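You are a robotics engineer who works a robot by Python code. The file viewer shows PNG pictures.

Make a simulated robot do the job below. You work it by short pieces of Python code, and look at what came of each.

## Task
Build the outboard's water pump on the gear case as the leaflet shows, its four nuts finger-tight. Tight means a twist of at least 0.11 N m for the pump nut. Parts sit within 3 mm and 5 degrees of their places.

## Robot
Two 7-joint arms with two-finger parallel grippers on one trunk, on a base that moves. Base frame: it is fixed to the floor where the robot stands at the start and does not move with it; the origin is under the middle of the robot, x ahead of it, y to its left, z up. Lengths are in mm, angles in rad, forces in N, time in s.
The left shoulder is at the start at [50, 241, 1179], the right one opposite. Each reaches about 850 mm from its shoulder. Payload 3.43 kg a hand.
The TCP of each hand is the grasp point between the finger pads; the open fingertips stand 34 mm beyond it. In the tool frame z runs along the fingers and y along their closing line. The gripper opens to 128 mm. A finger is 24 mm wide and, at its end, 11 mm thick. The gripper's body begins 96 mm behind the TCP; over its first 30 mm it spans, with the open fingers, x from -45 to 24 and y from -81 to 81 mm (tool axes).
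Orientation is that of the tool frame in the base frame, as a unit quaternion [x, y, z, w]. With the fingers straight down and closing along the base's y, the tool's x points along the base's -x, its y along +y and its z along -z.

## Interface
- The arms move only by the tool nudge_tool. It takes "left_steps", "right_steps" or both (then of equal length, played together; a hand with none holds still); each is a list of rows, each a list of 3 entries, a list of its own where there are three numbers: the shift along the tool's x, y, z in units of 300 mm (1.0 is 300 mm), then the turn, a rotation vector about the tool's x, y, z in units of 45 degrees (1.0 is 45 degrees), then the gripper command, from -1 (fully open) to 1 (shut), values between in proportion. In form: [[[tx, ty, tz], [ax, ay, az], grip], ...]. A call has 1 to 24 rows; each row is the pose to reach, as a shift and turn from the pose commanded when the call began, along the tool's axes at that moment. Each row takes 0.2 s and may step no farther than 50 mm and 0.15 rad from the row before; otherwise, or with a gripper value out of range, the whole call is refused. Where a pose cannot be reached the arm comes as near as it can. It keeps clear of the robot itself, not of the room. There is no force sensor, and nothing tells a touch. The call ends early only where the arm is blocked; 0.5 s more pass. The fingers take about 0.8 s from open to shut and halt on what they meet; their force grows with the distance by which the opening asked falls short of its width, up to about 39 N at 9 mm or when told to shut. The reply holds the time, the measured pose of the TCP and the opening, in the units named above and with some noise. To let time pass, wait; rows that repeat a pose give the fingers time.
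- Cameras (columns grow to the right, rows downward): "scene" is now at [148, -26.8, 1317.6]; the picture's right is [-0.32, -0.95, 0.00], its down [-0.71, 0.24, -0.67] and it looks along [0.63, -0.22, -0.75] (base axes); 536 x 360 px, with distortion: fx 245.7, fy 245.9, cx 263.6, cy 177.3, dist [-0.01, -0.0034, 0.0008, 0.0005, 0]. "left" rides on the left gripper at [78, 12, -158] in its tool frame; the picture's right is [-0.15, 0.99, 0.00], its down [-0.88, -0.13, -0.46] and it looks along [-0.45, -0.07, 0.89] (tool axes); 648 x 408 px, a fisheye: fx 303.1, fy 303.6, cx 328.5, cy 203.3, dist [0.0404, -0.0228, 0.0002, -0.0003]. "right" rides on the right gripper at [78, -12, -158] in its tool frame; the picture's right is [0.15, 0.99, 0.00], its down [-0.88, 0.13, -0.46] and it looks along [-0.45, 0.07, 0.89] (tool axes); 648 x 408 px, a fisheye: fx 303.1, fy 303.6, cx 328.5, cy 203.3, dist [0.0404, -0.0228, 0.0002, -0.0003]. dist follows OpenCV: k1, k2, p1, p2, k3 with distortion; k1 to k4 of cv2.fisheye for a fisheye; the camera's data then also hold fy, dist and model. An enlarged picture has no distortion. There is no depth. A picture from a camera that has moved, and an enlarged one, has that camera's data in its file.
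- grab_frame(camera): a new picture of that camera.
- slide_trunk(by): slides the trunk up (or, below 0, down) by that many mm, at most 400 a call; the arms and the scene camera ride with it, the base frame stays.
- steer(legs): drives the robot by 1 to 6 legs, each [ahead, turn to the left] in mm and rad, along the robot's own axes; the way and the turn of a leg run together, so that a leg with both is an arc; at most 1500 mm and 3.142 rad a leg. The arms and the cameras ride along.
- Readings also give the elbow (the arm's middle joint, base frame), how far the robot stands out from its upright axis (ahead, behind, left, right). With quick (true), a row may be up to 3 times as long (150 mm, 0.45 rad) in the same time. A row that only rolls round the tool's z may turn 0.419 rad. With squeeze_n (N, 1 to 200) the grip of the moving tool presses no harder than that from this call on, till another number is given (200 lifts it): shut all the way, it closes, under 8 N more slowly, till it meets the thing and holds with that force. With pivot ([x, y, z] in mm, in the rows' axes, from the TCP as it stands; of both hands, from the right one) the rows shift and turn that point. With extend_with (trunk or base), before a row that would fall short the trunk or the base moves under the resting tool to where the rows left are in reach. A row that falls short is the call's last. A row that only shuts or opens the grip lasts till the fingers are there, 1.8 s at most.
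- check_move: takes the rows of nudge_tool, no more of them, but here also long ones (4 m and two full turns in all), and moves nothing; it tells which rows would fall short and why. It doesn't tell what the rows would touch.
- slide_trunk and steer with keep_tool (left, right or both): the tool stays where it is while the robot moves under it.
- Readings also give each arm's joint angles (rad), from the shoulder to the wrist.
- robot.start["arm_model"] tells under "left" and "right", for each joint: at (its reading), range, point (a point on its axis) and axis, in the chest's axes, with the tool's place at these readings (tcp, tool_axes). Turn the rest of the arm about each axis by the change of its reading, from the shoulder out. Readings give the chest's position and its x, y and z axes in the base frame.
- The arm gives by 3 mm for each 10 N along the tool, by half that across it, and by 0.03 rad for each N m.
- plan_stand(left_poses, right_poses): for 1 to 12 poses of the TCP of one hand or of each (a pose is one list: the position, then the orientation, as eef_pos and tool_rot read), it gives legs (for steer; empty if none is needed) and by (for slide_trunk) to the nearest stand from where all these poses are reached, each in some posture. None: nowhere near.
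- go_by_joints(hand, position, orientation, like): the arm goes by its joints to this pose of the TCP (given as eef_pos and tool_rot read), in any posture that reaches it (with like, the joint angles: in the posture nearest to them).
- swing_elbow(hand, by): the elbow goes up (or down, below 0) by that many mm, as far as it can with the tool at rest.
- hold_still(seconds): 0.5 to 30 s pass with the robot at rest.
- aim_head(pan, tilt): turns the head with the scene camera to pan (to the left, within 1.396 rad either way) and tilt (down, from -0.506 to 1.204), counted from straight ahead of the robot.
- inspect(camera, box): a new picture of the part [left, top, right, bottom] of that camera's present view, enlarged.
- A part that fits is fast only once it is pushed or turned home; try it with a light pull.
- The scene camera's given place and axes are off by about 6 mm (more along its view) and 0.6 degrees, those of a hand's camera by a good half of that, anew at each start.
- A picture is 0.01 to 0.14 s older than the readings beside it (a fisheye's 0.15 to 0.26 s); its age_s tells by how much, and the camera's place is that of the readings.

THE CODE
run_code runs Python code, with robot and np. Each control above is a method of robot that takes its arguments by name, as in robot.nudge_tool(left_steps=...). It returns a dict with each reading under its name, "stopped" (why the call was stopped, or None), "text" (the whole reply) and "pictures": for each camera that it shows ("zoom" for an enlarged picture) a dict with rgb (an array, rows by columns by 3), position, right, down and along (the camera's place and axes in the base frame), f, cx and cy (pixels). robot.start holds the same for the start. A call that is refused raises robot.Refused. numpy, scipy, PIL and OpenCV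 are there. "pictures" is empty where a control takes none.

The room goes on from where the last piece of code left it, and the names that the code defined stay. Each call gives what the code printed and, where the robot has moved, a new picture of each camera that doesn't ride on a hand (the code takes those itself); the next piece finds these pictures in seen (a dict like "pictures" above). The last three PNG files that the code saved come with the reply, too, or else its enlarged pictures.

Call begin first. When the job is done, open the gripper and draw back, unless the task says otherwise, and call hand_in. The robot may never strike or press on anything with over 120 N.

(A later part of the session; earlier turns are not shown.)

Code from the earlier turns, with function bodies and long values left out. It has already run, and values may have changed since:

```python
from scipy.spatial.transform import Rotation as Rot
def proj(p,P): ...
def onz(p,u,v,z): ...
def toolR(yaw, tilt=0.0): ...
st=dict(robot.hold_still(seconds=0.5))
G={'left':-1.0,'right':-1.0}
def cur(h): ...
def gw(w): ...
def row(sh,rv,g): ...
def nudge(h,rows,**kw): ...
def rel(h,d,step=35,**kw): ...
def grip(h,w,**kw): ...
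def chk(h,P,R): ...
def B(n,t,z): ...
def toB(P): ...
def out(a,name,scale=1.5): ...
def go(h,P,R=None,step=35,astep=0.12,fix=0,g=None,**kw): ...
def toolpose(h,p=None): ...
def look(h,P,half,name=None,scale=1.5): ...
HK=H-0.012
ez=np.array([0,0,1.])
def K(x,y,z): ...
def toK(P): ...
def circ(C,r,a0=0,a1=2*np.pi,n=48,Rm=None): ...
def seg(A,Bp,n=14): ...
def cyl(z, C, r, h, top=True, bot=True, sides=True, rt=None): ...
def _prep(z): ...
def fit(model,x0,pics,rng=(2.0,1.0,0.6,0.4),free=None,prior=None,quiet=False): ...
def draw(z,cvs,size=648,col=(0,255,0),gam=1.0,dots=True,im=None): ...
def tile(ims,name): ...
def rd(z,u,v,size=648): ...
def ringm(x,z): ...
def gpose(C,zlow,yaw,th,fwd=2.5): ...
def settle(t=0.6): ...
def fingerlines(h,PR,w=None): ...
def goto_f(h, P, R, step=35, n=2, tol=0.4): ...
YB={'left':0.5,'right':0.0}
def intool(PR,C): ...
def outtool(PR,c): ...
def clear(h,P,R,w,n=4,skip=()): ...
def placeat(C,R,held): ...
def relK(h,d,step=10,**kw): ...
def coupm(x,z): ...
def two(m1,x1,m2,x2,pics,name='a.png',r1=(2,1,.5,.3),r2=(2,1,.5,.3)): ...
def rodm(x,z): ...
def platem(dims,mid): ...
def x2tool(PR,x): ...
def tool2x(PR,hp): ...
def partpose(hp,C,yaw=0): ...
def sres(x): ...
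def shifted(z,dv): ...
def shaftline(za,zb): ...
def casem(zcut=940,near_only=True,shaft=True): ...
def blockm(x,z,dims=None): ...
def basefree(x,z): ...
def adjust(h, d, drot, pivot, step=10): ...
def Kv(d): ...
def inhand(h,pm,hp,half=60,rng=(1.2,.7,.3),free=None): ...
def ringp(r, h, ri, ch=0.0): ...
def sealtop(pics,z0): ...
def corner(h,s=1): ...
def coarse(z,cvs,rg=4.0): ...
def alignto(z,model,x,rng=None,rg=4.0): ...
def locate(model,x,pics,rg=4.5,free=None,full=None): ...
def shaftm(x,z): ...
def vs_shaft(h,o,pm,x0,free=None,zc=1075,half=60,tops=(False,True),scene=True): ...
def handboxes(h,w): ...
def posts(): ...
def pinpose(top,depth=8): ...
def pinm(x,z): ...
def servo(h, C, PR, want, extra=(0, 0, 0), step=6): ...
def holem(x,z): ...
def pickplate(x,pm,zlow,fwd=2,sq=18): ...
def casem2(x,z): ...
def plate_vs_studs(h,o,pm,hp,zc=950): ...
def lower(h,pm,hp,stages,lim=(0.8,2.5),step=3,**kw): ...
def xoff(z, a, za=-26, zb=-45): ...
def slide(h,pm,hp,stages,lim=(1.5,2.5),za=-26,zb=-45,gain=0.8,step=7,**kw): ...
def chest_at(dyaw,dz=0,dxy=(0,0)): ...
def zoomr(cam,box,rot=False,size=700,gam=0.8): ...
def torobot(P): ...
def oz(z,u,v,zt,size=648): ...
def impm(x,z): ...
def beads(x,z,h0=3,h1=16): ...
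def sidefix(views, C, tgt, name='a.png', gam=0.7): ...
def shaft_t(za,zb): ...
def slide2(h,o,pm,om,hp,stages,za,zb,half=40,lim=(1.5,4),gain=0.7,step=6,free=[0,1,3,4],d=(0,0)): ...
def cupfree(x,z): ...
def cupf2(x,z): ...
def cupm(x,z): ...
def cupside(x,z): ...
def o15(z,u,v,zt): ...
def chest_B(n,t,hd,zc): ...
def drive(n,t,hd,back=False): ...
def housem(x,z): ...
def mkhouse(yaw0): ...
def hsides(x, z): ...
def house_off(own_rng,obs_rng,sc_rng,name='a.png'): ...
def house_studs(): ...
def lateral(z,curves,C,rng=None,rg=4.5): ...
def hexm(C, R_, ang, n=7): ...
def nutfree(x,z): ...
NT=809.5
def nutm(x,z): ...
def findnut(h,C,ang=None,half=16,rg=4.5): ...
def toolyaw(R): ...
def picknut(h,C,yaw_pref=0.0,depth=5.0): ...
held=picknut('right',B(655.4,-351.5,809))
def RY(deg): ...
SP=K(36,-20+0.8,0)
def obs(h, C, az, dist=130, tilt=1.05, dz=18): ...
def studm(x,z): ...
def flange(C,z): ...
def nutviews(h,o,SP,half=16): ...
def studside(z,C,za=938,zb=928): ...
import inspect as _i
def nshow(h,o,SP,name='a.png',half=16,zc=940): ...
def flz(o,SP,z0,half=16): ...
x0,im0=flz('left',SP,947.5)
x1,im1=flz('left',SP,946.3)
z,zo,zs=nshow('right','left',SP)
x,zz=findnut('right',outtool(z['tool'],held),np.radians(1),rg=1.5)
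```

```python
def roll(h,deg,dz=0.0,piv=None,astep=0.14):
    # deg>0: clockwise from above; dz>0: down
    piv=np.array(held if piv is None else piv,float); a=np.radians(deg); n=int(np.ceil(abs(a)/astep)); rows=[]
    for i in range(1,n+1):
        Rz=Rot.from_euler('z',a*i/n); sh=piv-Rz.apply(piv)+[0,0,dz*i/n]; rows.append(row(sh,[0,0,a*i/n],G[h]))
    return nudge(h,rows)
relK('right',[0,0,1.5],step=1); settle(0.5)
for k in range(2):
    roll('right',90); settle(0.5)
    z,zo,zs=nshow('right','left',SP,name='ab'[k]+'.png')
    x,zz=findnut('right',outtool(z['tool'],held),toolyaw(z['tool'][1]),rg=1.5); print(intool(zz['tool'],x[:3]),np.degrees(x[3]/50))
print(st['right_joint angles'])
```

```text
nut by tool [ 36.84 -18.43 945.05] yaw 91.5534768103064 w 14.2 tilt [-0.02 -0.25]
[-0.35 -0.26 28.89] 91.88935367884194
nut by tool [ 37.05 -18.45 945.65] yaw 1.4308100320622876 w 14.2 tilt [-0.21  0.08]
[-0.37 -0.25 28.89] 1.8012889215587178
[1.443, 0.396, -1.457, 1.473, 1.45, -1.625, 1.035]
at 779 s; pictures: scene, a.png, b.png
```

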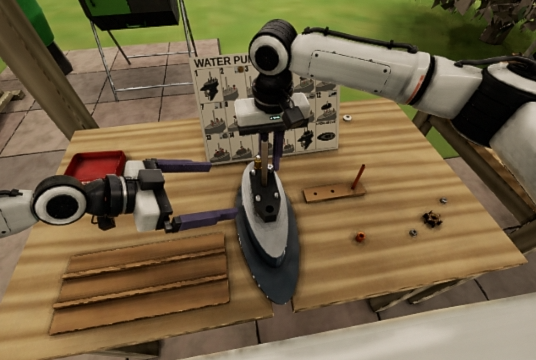

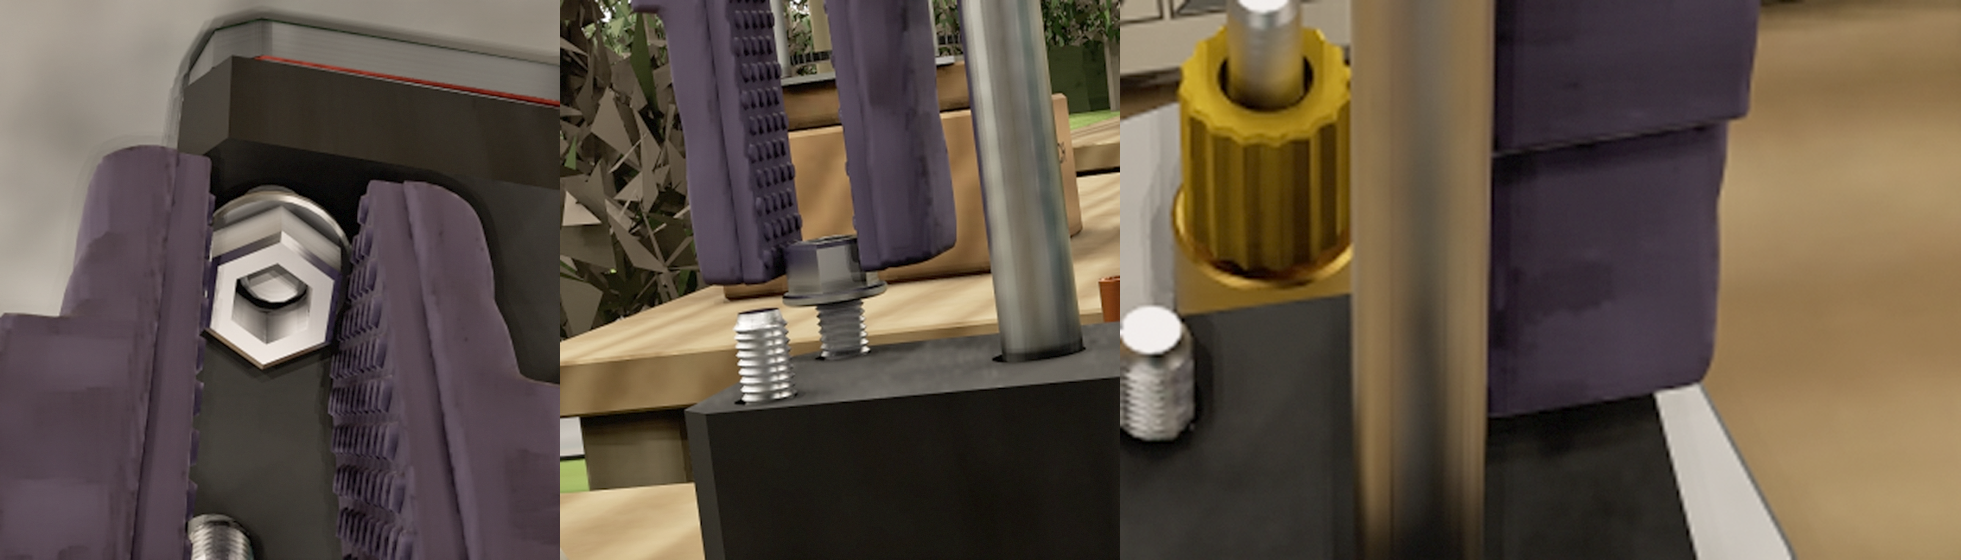

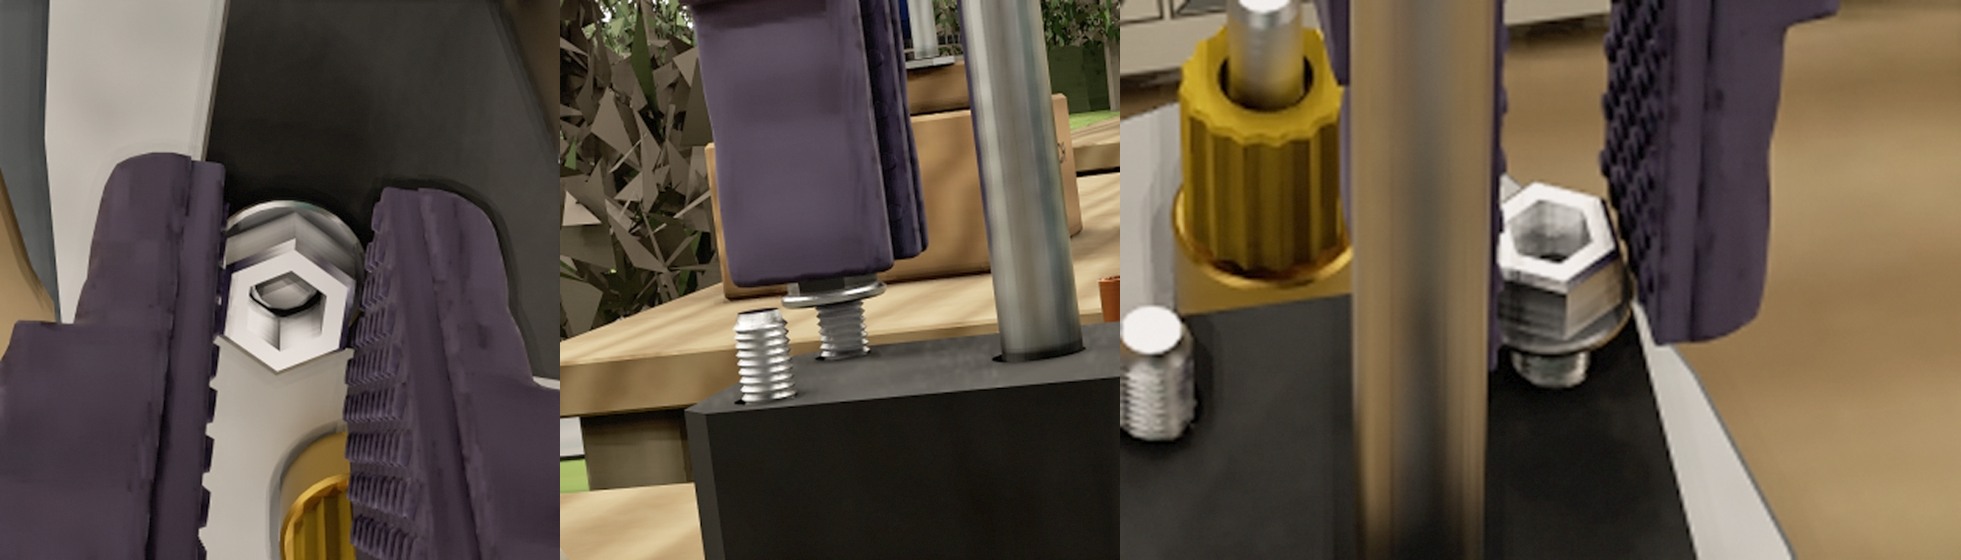

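```python
print(clear('right',*toolpose('right'),14.2))
zp=945.7; relK('right',[-0.6,-0.4,0],step=1)
for k in range(5):
    relK('right',[0,0,-1.5],step=1); settle(0.5)
    PR=toolpose('right'); c=outtool(PR,held); x1,im1=flz('left',SP,c[2]+0.2)
    x,zz=findnut('right',c,toolyaw(PR[1]),rg=1.5); print(k,toK(c),x1,intool(zz['tool'],x[:3]))
    if zp-x1[1]<0.5 or np.abs(intool(zz['tool'],x[:3])-held).max()>0.25: break
    zp=x1[1]
z,zo,zs=nshow('right','left',SP)
```

```text
[(1.3, 'stud+1-1', 'tip-1'), (4.9, 'stud+1-1', 'tip+1'), (7.7, 'shaft', 'body'), (14.9, 'stud+1+1', 'tip+1')]
0 [ 37.24 -17.8  944.25] [  0.53 944.37] [-0.37 -0.25 28.89]
1 [ 36.91 -18.58 941.6 ] [  0.48 941.87] [-0.12 -0.26 28.89]
2 [ 36.24 -18.71 941.89] [ -0.33 940.51] [ 0.11 -0.27 28.89]
nut by tool [ 36.24 -18.71 941.89] yaw 1.3896696272737599 w 13.9 tilt [-0.22  0.04]
at 783 s; pictures: scene, a.png
```

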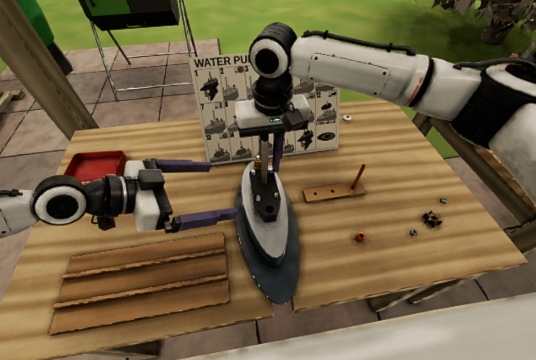

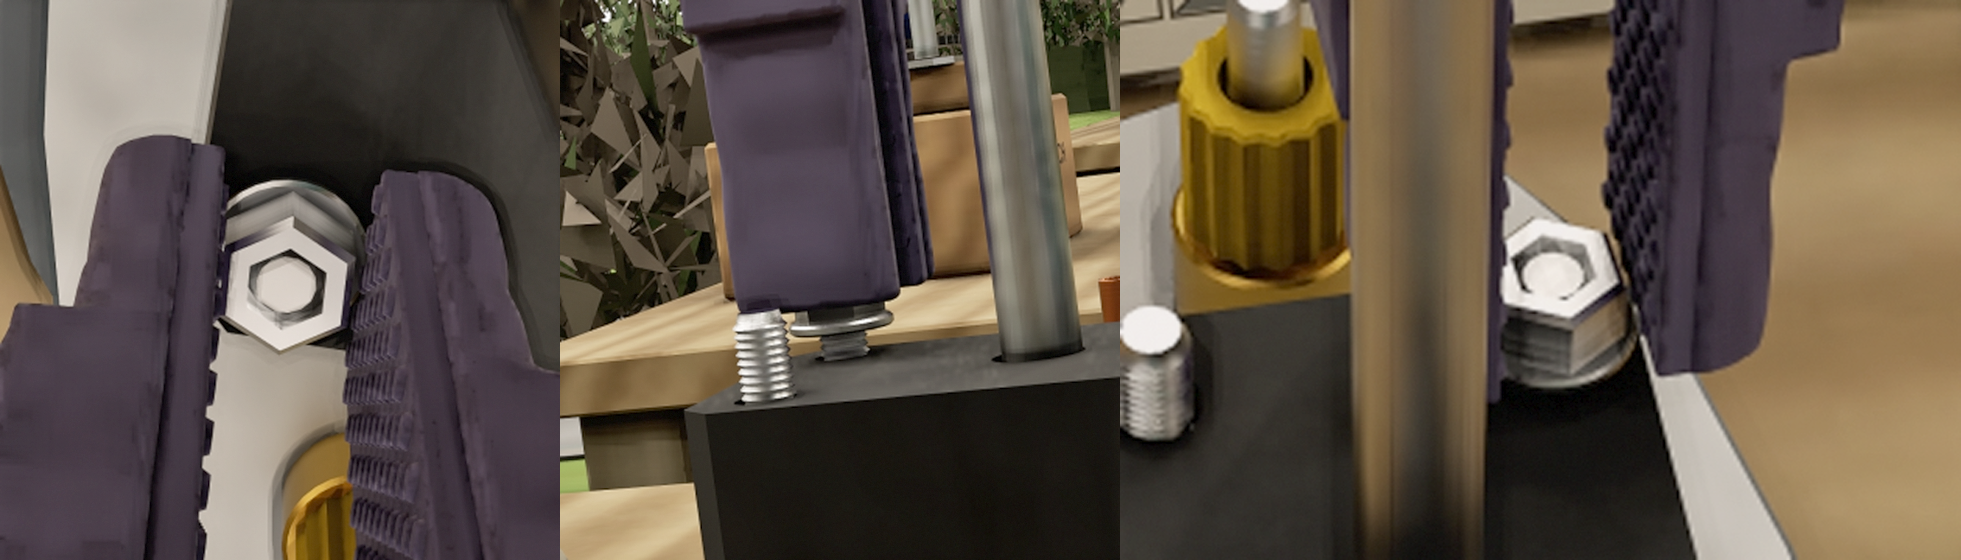

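```python
def nutstate(h,SP,zt,ang):
    # nut on the stud axis: hex angle, and the height above the stud's top from the own camera
    x,z=findnut(h,SP+[0,0,zt],ang,rg=2.5)
    s=fit(studm,[*SP[:2],940],[z],free=[0,1],rng=(.8,.4,.25),quiet=True)
    dv=x[:3]-z['position']; hv=dv[:2]/dv[2]; dz=((s[:2]-x[:2])@hv)/(hv@hv); c=x[:3]+dv*dz/dv[2]
    return c,x[3]/50,z,draw(z,nutm(x,z)+studm(s,z),size=480,gam=0.8)
c,a,z,im=nutstate('right',SP,941.7,np.radians(1.5)); print(toK(c),np.degrees(a),intool(z['tool'],c))
roll('right',60,dz=0.3); settle(0.5)
c,a,z,im2=nutstate('right',SP,941.5,np.radians(-58.5)); print(toK(c),np.degrees(a),intool(z['tool'],c))
tile([im,im2],'b.png')
z,zo,zs=nshow('right','left',SP)
```

```text
[ 36.17 -18.66 940.89] 3.7449902472974324 [-0.3  -0.2  29.88]
[ 35.56 -18.68 941.55] -54.55873336461387 [ 0.01 -0.25 29.22]
nut by tool [ 35.75 -19.01 941.88] yaw -58.623764542642895 w 13.9 tilt [-0.25 -0.18]
at 785 s; pictures: scene, b.png, a.png
```

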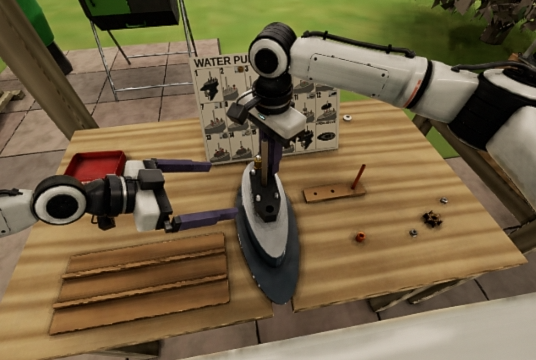

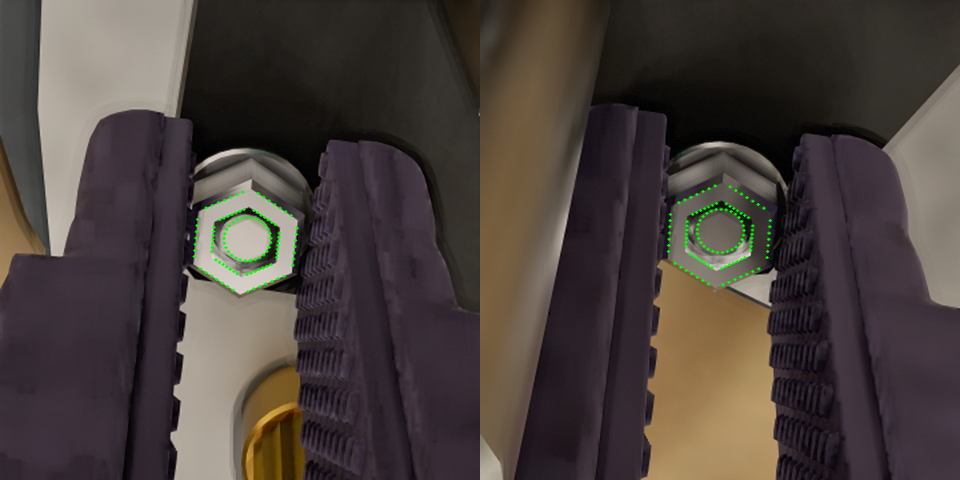

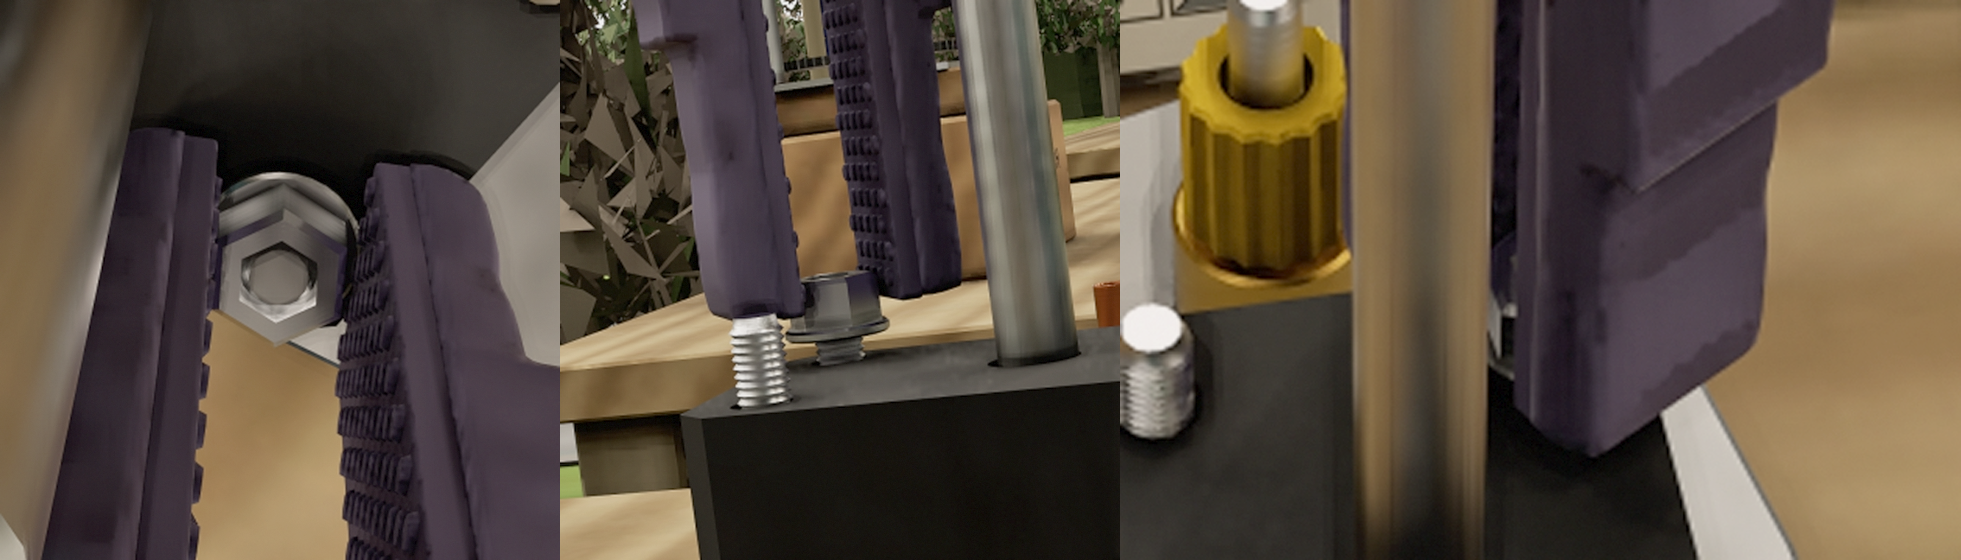

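```python
def wrap60(a): return (a+30)%60-30
def stroke(h,SP,zt,y0,sq=15,deg=60,dz=0.25,depth=5.3,wo=21,verbose=True):
    # open, roll back to yaw y0 (K degrees), centre on the nut, close, turn clockwise
    grip(h,wo); PR=toolpose(h); ty=np.degrees(toolyaw(PR[1])); back=(y0-ty+180)%360-180
    piv=np.array([0,YB[h],34-depth])
    if abs(back)>0.5: roll(h,-back,piv=piv,astep=0.14)
    settle(0.5); z=look(h,SP+[0,0,zt],16)
    s=fit(studm,[*SP[:2],940],[z],free=[0,1],rng=(2,1,.5,.25),quiet=True)
    x,z=findnut(h,SP+[0,0,zt],None,rg=2.5); c=intool(z['tool'],x[:3]); a0=np.degrees(x[3]/50); d0=wrap60(a0-np.degrees(toolyaw(z['tool'][1])))
    e=c-piv
    if np.abs(e).max()>4: print('far off',e); return None
    e=np.where(np.abs(e)>[0.7,0.45,0.8],e,0)
    if np.any(e!=0): nudge(h,[row(e*0.8,[0,0,0],G[h])])
    w=grip(h,0,squeeze_n=sq)
    roll(h,deg,dz=dz,piv=piv); settle(0.5)
    PR=toolpose(h); c1,a1,z1,im=nutstate(h,SP,zt,toolyaw(PR[1])+np.radians(d0))
    d1=wrap60(np.degrees(a1-toolyaw(z1['tool'][1])))
    if verbose: print('off',np.round(c-piv,1),'hex %.1f -> %.1f'%(d0,d1),'w',w,st[h+'_gripper_width'],'top %.2f'%c1[2],'tips %.1f'%(z1['tool'][0][2]-34))
    return dict(d0=d0,d1=d1,z=c1[2],im=im,w=w,w1=st[h+'_gripper_width'])
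print(YB)
ims=[]; zt=941.3
for k in range(3):
    r=stroke('right',SP,zt,1.5)
    if r is None: break
    ims.append(r['im']); zt-=0.2
tile(ims,'b.png')
z,zo,zs=nshow('right','left',SP)
```

```text
{'left': 0.5, 'right': 0.0}
off [ 0.5 -0.8  1. ] hex 4.2 -> 5.3 w 14.6 14.5 top 940.52 tips 934.9
off [ 0.3 -0.1 -1.5] hex 4.6 -> 2.5 w 14.1 12.6 top 942.14 tips 934.8
off [ 0.3 -0.2 -0.5] hex 29.9 -> 29.2 w 12.6 12.6 top 939.91 tips 936.0
nut by tool [ 36.   -18.73 941.08] yaw -58.541134066161 w 12.6 tilt [0.04 0.18]
at 807 s; pictures: scene, b.png, a.png
```

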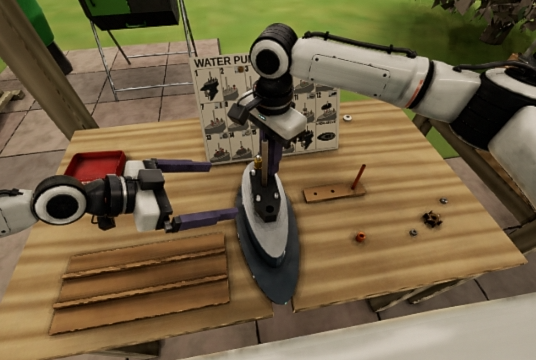

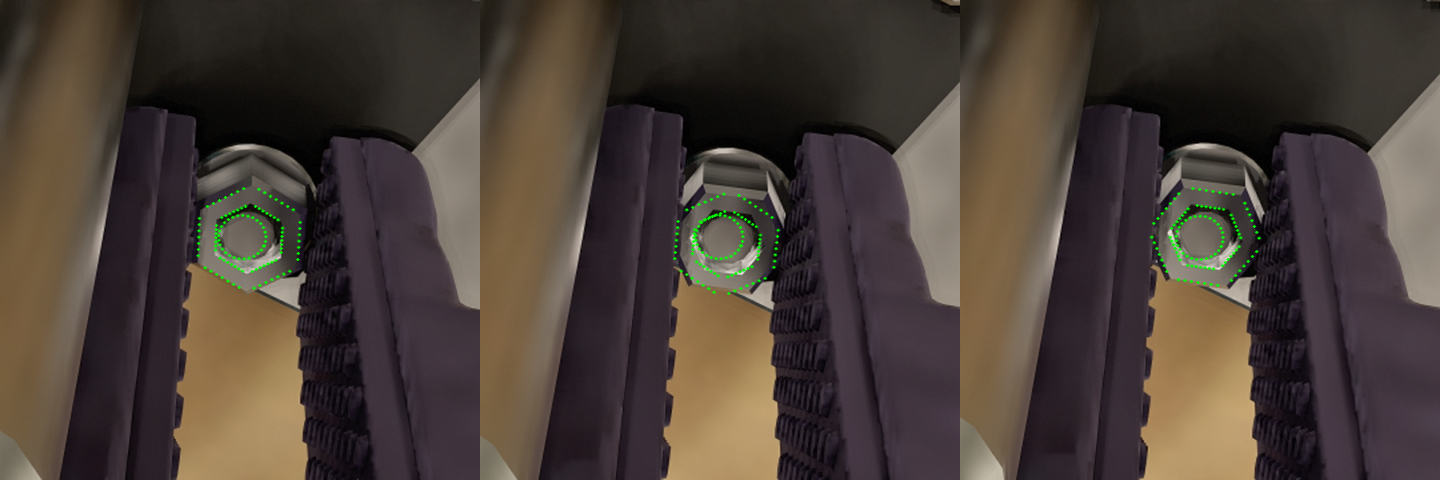

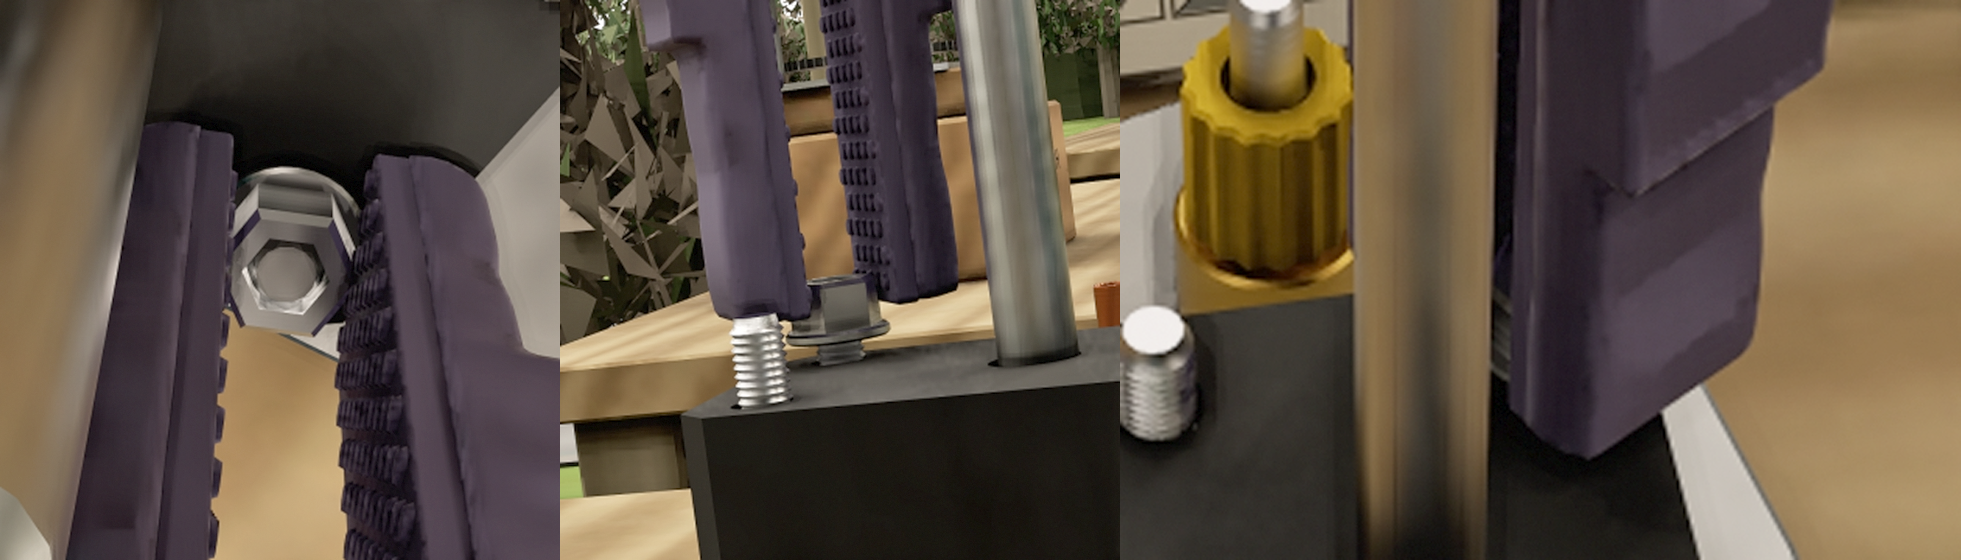

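```python
def stroke(h,SP,zt,y0,sq=15,parts=(30,30),dz=0.21,depth=5.3,wo=21,verbose=True,sync=True):
    grip(h,wo); PR=toolpose(h); ty=np.degrees(toolyaw(PR[1])); back=(y0-ty+180)%360-180
    piv=np.array([0,YB[h],34-depth])
    if abs(back)>0.5: roll(h,-back,piv=piv,astep=0.14)
    settle(0.5)
    x,z=findnut(h,SP+[0,0,zt],None,rg=2.5); c=intool(z['tool'],x[:3]); a0=np.degrees(x[3]/50); d0=wrap60(a0-30-np.degrees(toolyaw(z['tool'][1])))
    im=draw(z,nutm(x,z),size=400,gam=0.8)
    e=c-piv
    if np.abs(e).max()>4: print('far off',e); return None
    e=np.where(np.abs(e)>[0.8,0.5,1.0],e,0)
    if np.any(e!=0): nudge(h,[row(e*0.7,[0,0,0],G[h])])
    ws=[grip(h,0,squeeze_n=sq)]
    for p in parts:
        roll(h,p,dz=dz*p/60,piv=piv); ws.append(st[h+'_gripper_width'])
        if ws[-1]>max(ws[0],12.7)+0.5: break
    slip=ws[-1]>max(ws[0],12.7)+0.5
    if verbose: print('off',np.round(c-piv,1),'flats %.1f'%d0,'w',ws,'tips %.1f'%(z['tool'][0][2]-34),'SLIP' if slip else '')
    return dict(d0=d0,im=im,ws=ws,slip=slip)
ims=[]; zt=940.2
for k in range(8):
    r=stroke('right',SP,zt,1.5)
    if r is None or r['slip']: break
    ims.append(r['im']); zt-=0.21
tile(ims[-4:],'b.png')
z,zo,zs=nshow('right','left',SP); print(zt)
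```

```text
off [ 0.3 -1.   0.7] flats -0.3 w [12.8, 12.7, 12.7] tips 935.6 
off [0.1 0.7 1.1] flats -0.2 w [12.5, 12.5, 12.5] tips 935.8 
off [ 0.8 -0.6 -0.6] flats -0.2 w [12.9, 12.9, 12.9] tips 933.9 
off [ 0.8  0.2 -0.5] flats -0.4 w [12.7, 12.6, 12.7] tips 933.8 
off [ 0.7  0.6 -0.7] flats -1.4 w [12.7, 12.7, 12.7] tips 933.4 
off [-0.2  0.3  0.2] flats -0.4 w [12.7, 12.6, 12.6] tips 934.1 
off [ 0.3  0.5 -0.8] flats -0.0 w [12.5, 12.4, 12.4] tips 932.8 
off [-0.   0.5  1.1] flats -0.5 w [12.5, 12.4, 12.5] tips 934.5 
nut by tool [ 35.63 -19.89 939.01] yaw -58.65396220018624 w 12.5 tilt [-0.23 -0.01]
938.5199999999998
at 862 s; pictures: scene, b.png, a.png
```

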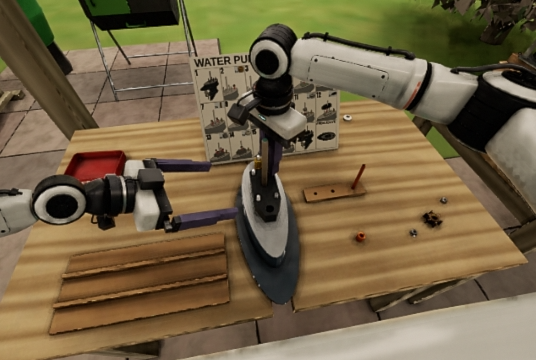

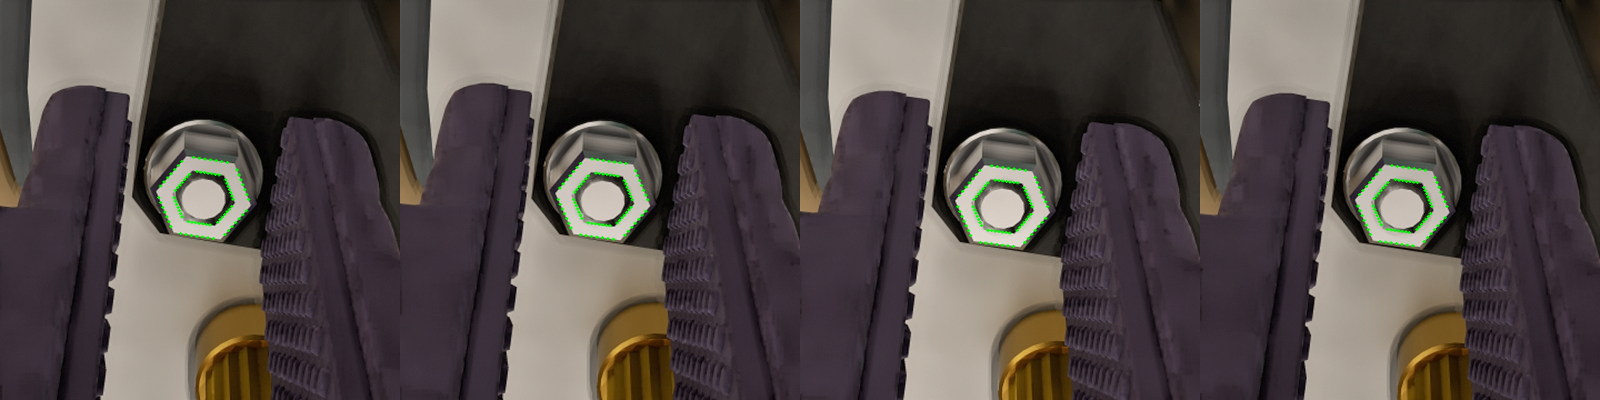

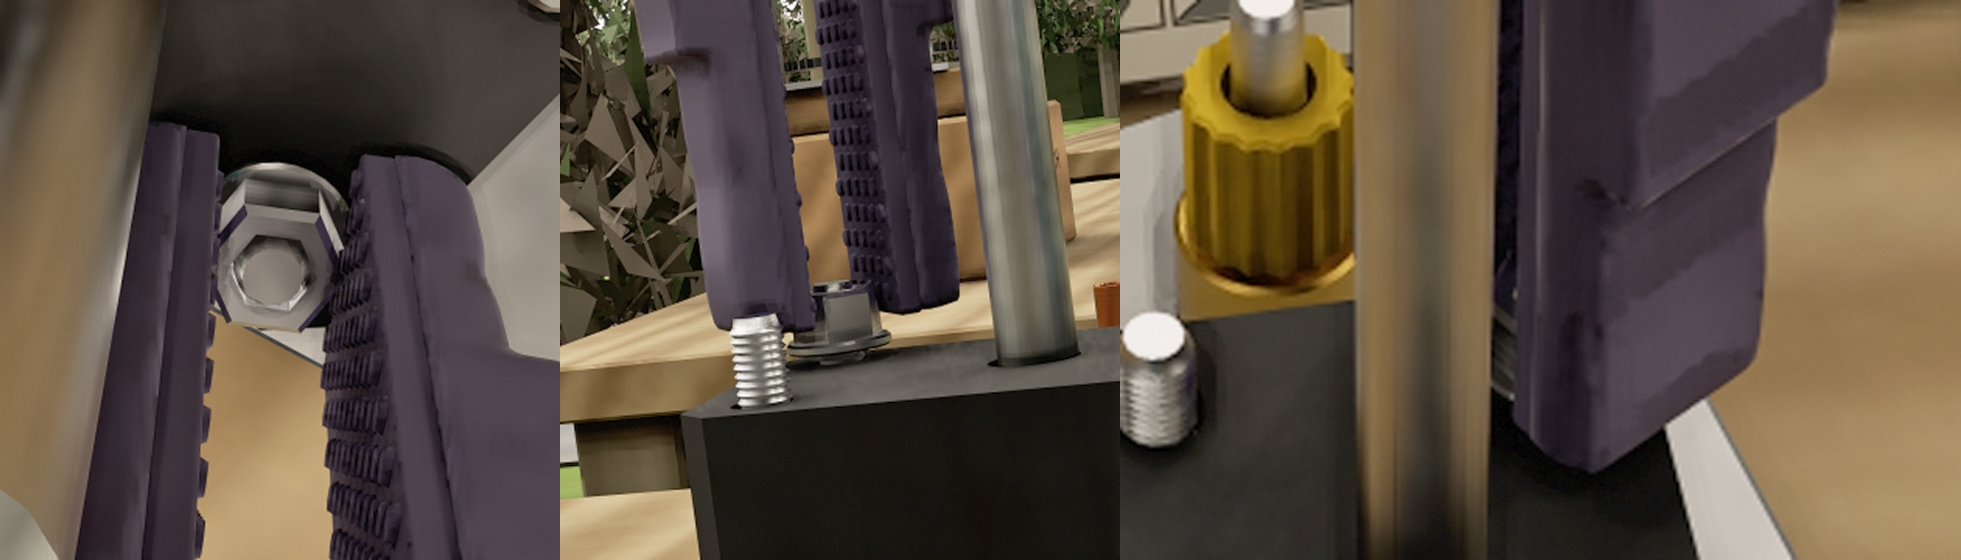

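```python
ims=[]
for k in range(12):
    r=stroke('right',SP,zt,1.5,parts=(20,20,20))
    if r is None: break
    ims.append(r['im'])
    if r['slip']: break
    zt=max(936.5,zt-0.21)
tile(ims[-4:],'b.png')
z,zo,zs=nshow('right','left',SP); print(zt)
```

```text
off [ 0.1  0.5 -1. ] flats -0.7 w [12.6, 12.5, 12.5, 12.5] tips 932.3 
off [ 1.4 -0.  -0.5] flats -0.9 w [12.6, 12.6, 12.6, 12.6] tips 932.5 
off [-0.1  1.  -0.8] flats -0.6 w [12.7, 12.6, 12.6, 12.6] tips 932.0 
off [-0.9 -0.8 -1. ] flats -0.3 w [12.6, 12.5, 12.6, 12.5] tips 931.6 
off [-0.1  0.4 -0.4] flats -0.5 w [12.8, 12.7, 12.7, 12.7] tips 932.0 
off [-0.4  0.7 -1.1] flats -0.4 w [12.7, 12.6, 12.6, 12.6] tips 931.1 
off [-0.1 -1.1 -1.2] flats -1.4 w [12.5, 12.5, 12.4, 12.4] tips 930.7 
off [-0.7 -0.1  1. ] flats -0.8 w [12.5, 12.5, 12.5, 12.5] tips 932.7 
off [-0.1  0.  -0.1] flats -0.9 w [12.8, 12.8, 12.8, 12.8] tips 931.4 
off [-0.8 -0.3  0.1] flats -0.0 w [12.7, 12.7, 12.6, 12.7] tips 931.4 
off [-0.4 -0.6  0.6] flats -0.1 w [12.6, 12.5, 12.6, 12.6] tips 931.8 
off [ 0.8  0.1 -0.3] flats 0.7 w [12.5, 12.5, 12.6, 12.6] tips 930.9 
nut by tool [ 36.   -18.72 936.25] yaw -58.285636493365224 w 12.6 tilt [-0.29  0.02]
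936.5
at 956 s; pictures: scene, b.png, a.png
```

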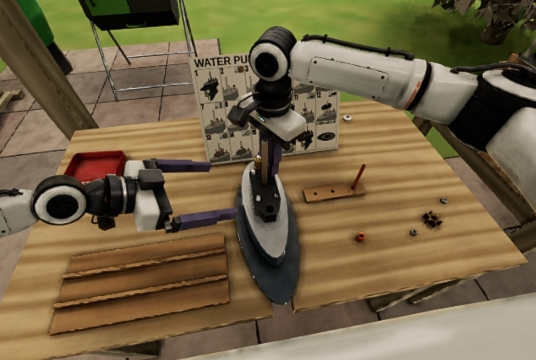

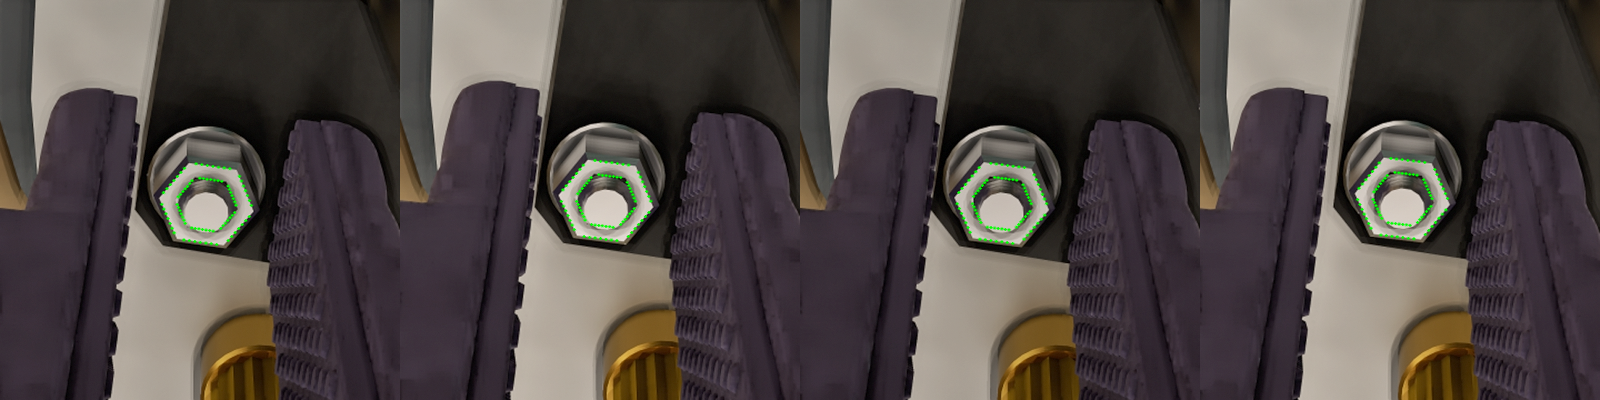

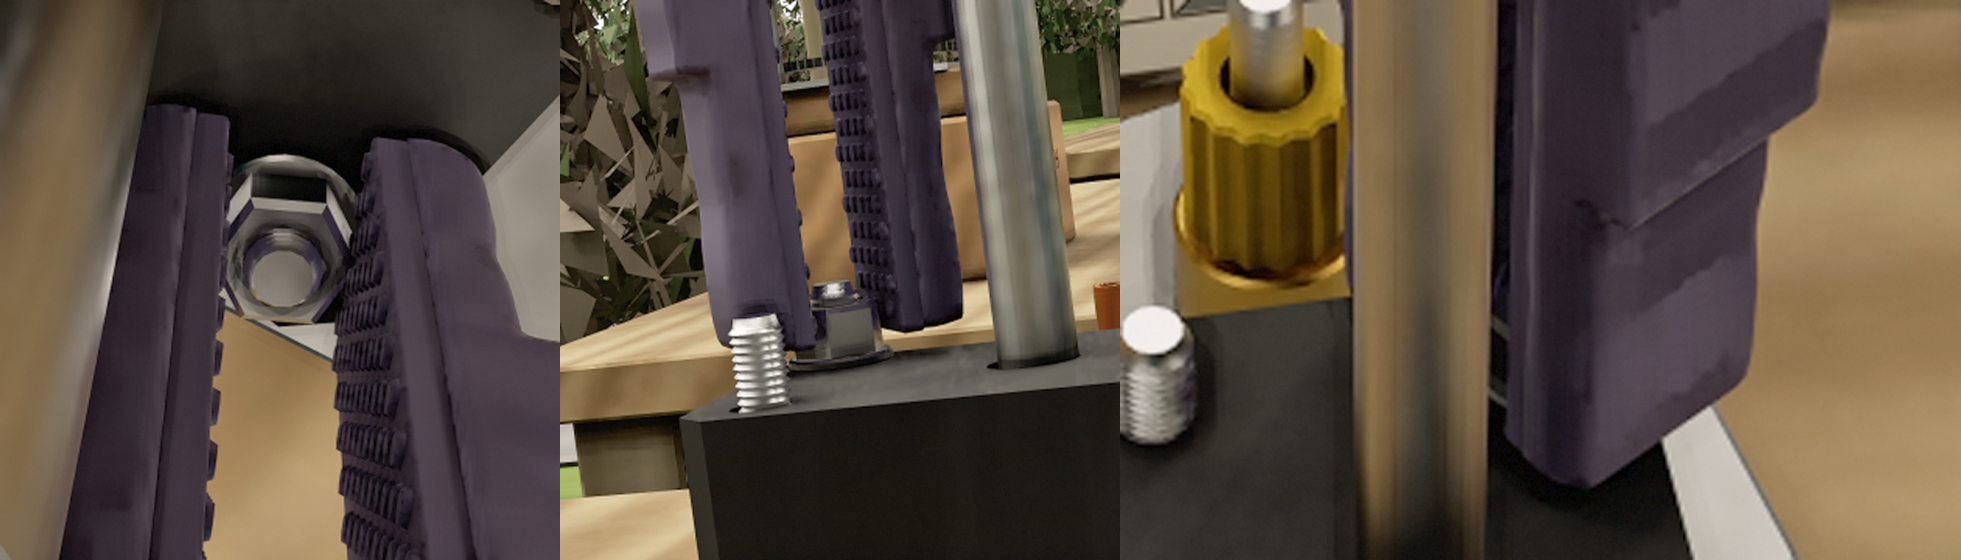

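```python
ims=[]; io=[]
for k in range(3):
    r=stroke('right',SP,936.3,1.5,parts=(15,15,15,15),dz=0.1,depth=5.0)
    if r is None: break
    ims.append(r['im']); zo=look('left',SP+[0,0,932],14); io.append(draw(zo,[],size=560,gam=0.7)[::-1,::-1])
    if r['slip']: break
tile(io,'b.png')
z,zo,zs=nshow('right','left',SP)
```

```text
off [-0.1  0.5 -1.5] flats 3.1 w [12.8, 13.0, 14.1] tips 929.8 SLIP
nut by tool [ 36.37 -18.47 936.56] yaw -28.493425205700973 w 14.1 tilt [-0.26 -0.09]
at 963 s; pictures: scene, b.png, a.png
```

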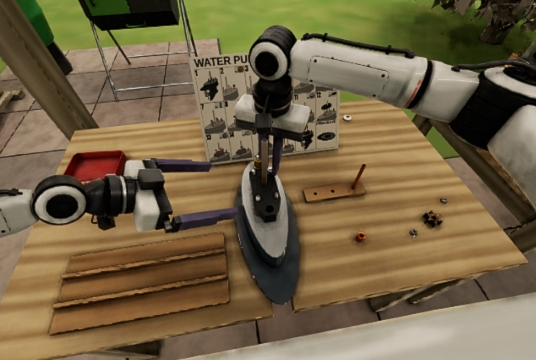

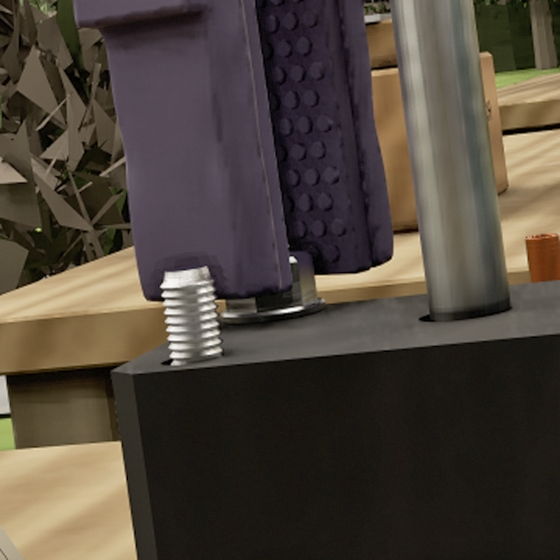

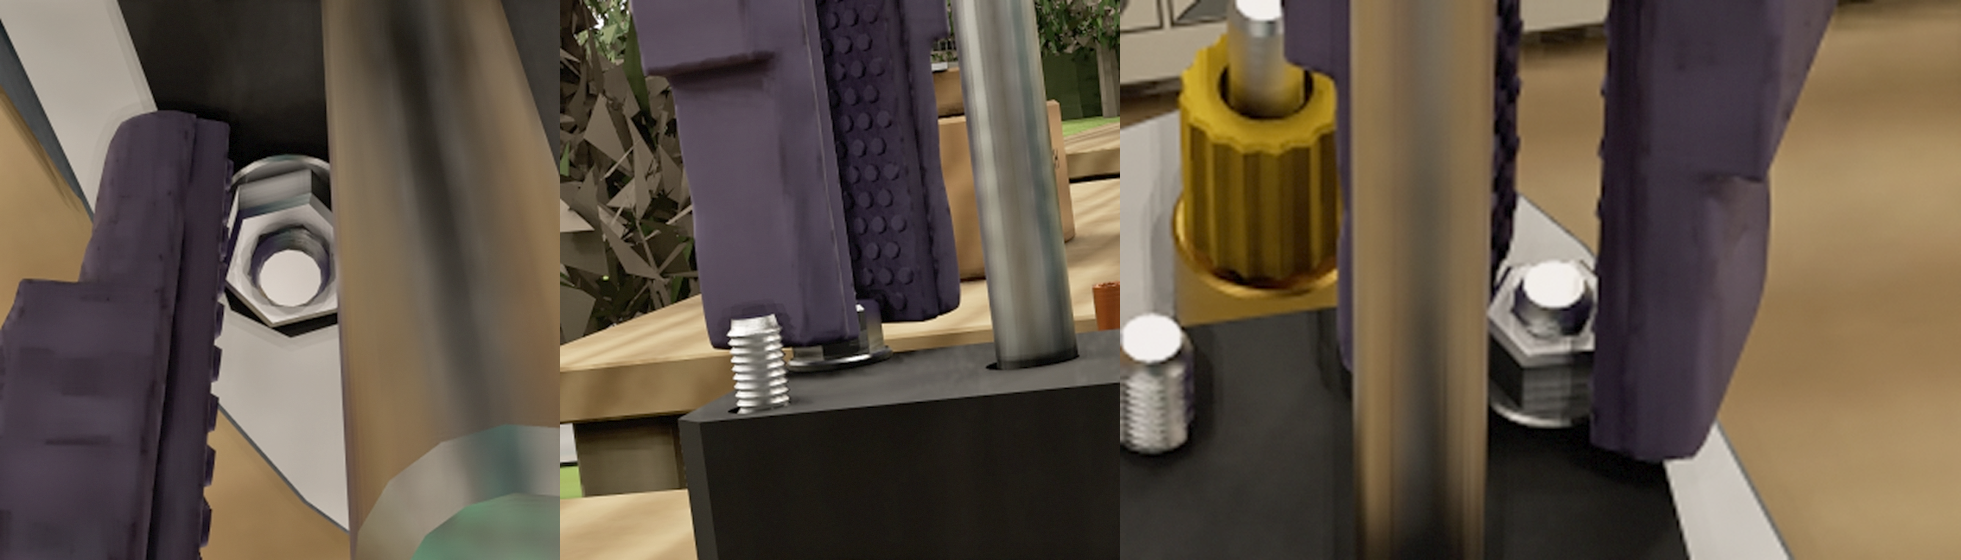

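```python
def final(h,SP,y0,sq=28,zt=936.2,depth=5.0,lim=None,wo=21):
    # y0: start of the safe yaw window (degrees); window runs to y0-64
    grip(h,wo); piv=np.array([0,YB[h],34-depth]); ty=np.degrees(toolyaw(toolpose(h)[1])); back=(y0-ty+180)%360-180
    if abs(back)>0.5: roll(h,-back,piv=piv)
    settle(0.5); x,z=findnut(h,SP+[0,0,zt],None,rg=2.5); ty=np.degrees(toolyaw(z['tool'][1])); a0=np.degrees(x[3]/50)
    d0=wrap60(a0-30-ty); im0=draw(z,nutm(x,z),size=400,gam=0.8); c=intool(z['tool'],x[:3]); e=c-piv; e=np.where(np.abs(e)>[0.8,0.5,1.0],e,0)
    if np.abs(e).max()>4: print('far',e); return
    if np.any(e!=0): nudge(h,[row(e*0.7,[0,0,0],G[h])])
    used=0
    if d0<-1: roll(h,-d0,piv=piv); used=-d0
    ws=[grip(h,0,squeeze_n=sq)]; 
    while used<56:
        roll(h,7,piv=piv); used+=7; ws.append(st[h+'_gripper_width'])
        if ws[-1]>max(min(ws)+0.9,13.3) and ws[-1]>=max(ws)-0.1 and ws[-1]>ws[-2]-0.05 and (d0<1 or used>8): break
    grip(h,wo); roll(h,-used,piv=piv); settle(0.5)
    x,z=findnut(h,SP+[0,0,zt],None,rg=2.5); a1=np.degrees(x[3]/50)
    print('flats',round(d0,1),'w',ws,'used',round(used),'nut turned (mod 60) %.1f'%((a0-a1+5)%60-5),'hex',round(a1%60,1))
    return [im0,draw(z,nutm(x,z),size=400,gam=0.8)]
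ims=final('right',SP,1.5)
zo=look('left',SP+[0,0,932],14); tile(ims+[draw(zo,[],size=560,gam=0.7)[::-1,::-1]],'a.png')
```

```text
flats -4.6 w [12.5, 12.5, 12.6, 12.6, 12.6, 12.6, 12.6, 12.6, 12.6] used 61 nut turned (mod 60) 51.9 hex 35.0
at 978 s; pictures: scene, a.png
```

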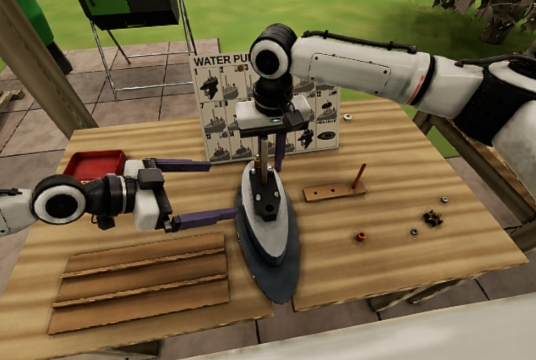

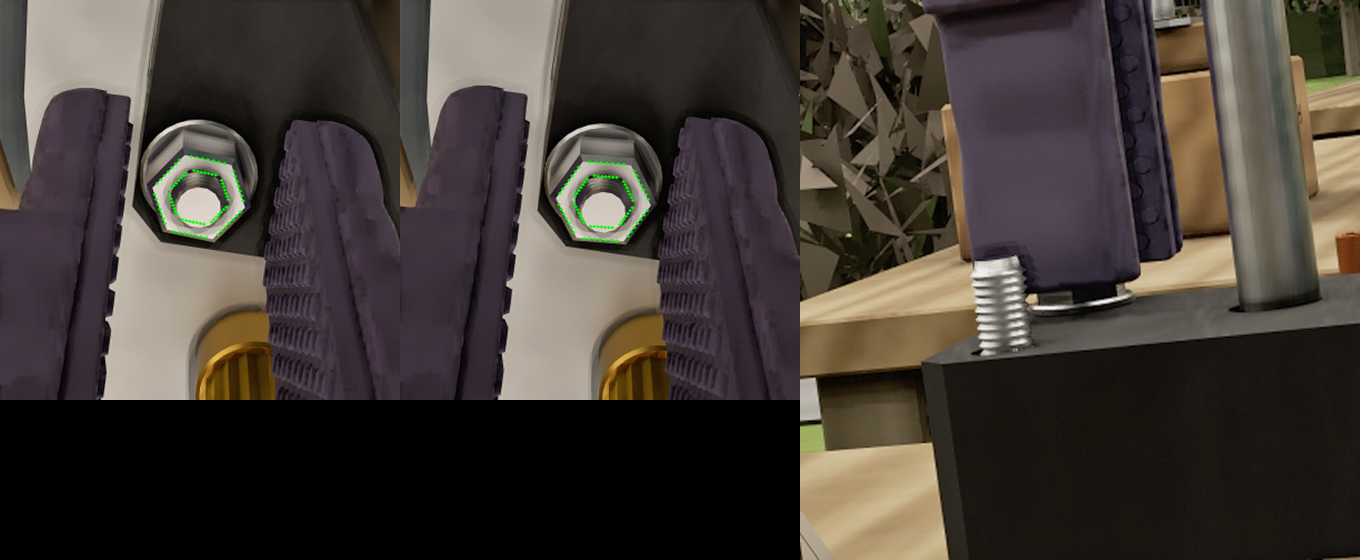

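```python
rel('right',[0,0,20],step=7); rel('right',[0,0,140],step=30)
print(toK(cur('right')[0]))
N2=B(596,-467,NT); P=N2+[0,0,34+75]
print(chk('right',np.r_[P[:2],1120],RY(0)))
go('right',np.r_[P[:2],1120],RY(0),g=gw(30)); go('right',P,RY(0)); settle(0.5)
z=look('right',N2,60); out(draw(z,[circ(N2,8.5)]),'a.png',1); print(st['right_joint angles'])
```

```text
[  35.48  -17.83 1125.7 ]
every row is in reach
go err right [ 1.23 -2.6  -5.  ] 0.006
[1.375, 1.541, -1.627, 1.983, 1.459, -1.346, 0.447]
at 985 s; pictures: scene, a.png
```

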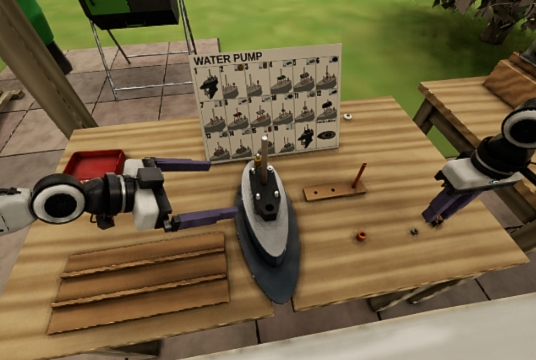

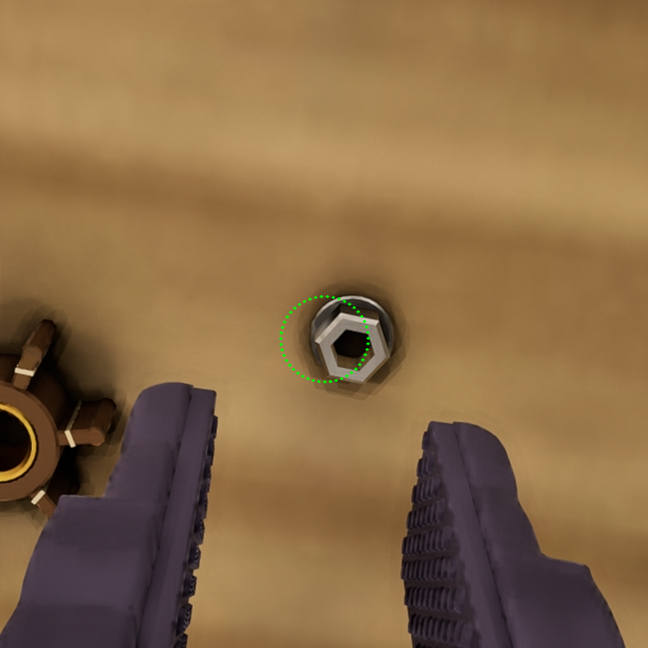

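```python
def picknut(h,C,yaw_pref=0.0,depth=5.0):
    C=np.array([C[0],C[1],NT]); x,z=findnut(h,C); ang=x[3]/50; af=ang+np.pi/6
    yw=af+np.round((yaw_pref-af)/(np.pi/3))*np.pi/3; R=toolR(HK+yw); want=np.array([0,YB[h],34-depth]); print('nut',toB(x[:3]),np.degrees(ang),'yaw',np.degrees(yw))
    im0=draw(z,nutm(x,z),size=480)
    go(h,x[:3]-R.apply(want)+[0,0,20],R,step=12,g=gw(26)); settle(0.5)
    for k in(10,3,0):
        x,z=findnut(h,x[:3],ang); print(' in tool',intool(z['tool'],x[:3]),np.degrees(x[3]/50-toolyaw(z['tool'][1]))%60)
        servo(h,x[:3],z['tool'],want,[0,0,k],step=4); settle(0.5)
    x,z=findnut(h,x[:3],ang); c=intool(z['tool'],x[:3]); print(' in tool',c)
    if abs(c[0])>0.6: servo(h,x[:3],z['tool'],[c[0]*0.2,c[1],c[2]]); 
    print(' grip',grip(h,0,squeeze_n=15)); settle(0.5)
    x,z=findnut(h,x[:3],ang,rg=1.5); held=intool(z['tool'],x[:3]); print(' held',held,np.degrees(x[3]/50-toolyaw(z['tool'][1]))%60)
    rel(h,[0,0,8],step=4); rel(h,[0,0,40],step=15); settle(0.5)
    x2,z2=findnut(h,outtool(toolpose(h),held),ang,rg=1.5); print(' lifted',intool(z2['tool'],x2[:3]))
    tile([im0,draw(z,nutm(x,z),size=480,gam=0.7),draw(z2,nutm(x2,z2),size=480,gam=0.7)],'a.png'); return held
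C=onz(z,(353,347),NT) if False else None
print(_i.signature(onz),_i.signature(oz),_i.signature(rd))
```

```text
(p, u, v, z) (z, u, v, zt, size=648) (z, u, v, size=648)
at 985 s; pictures: none, as the robot has not moved
```

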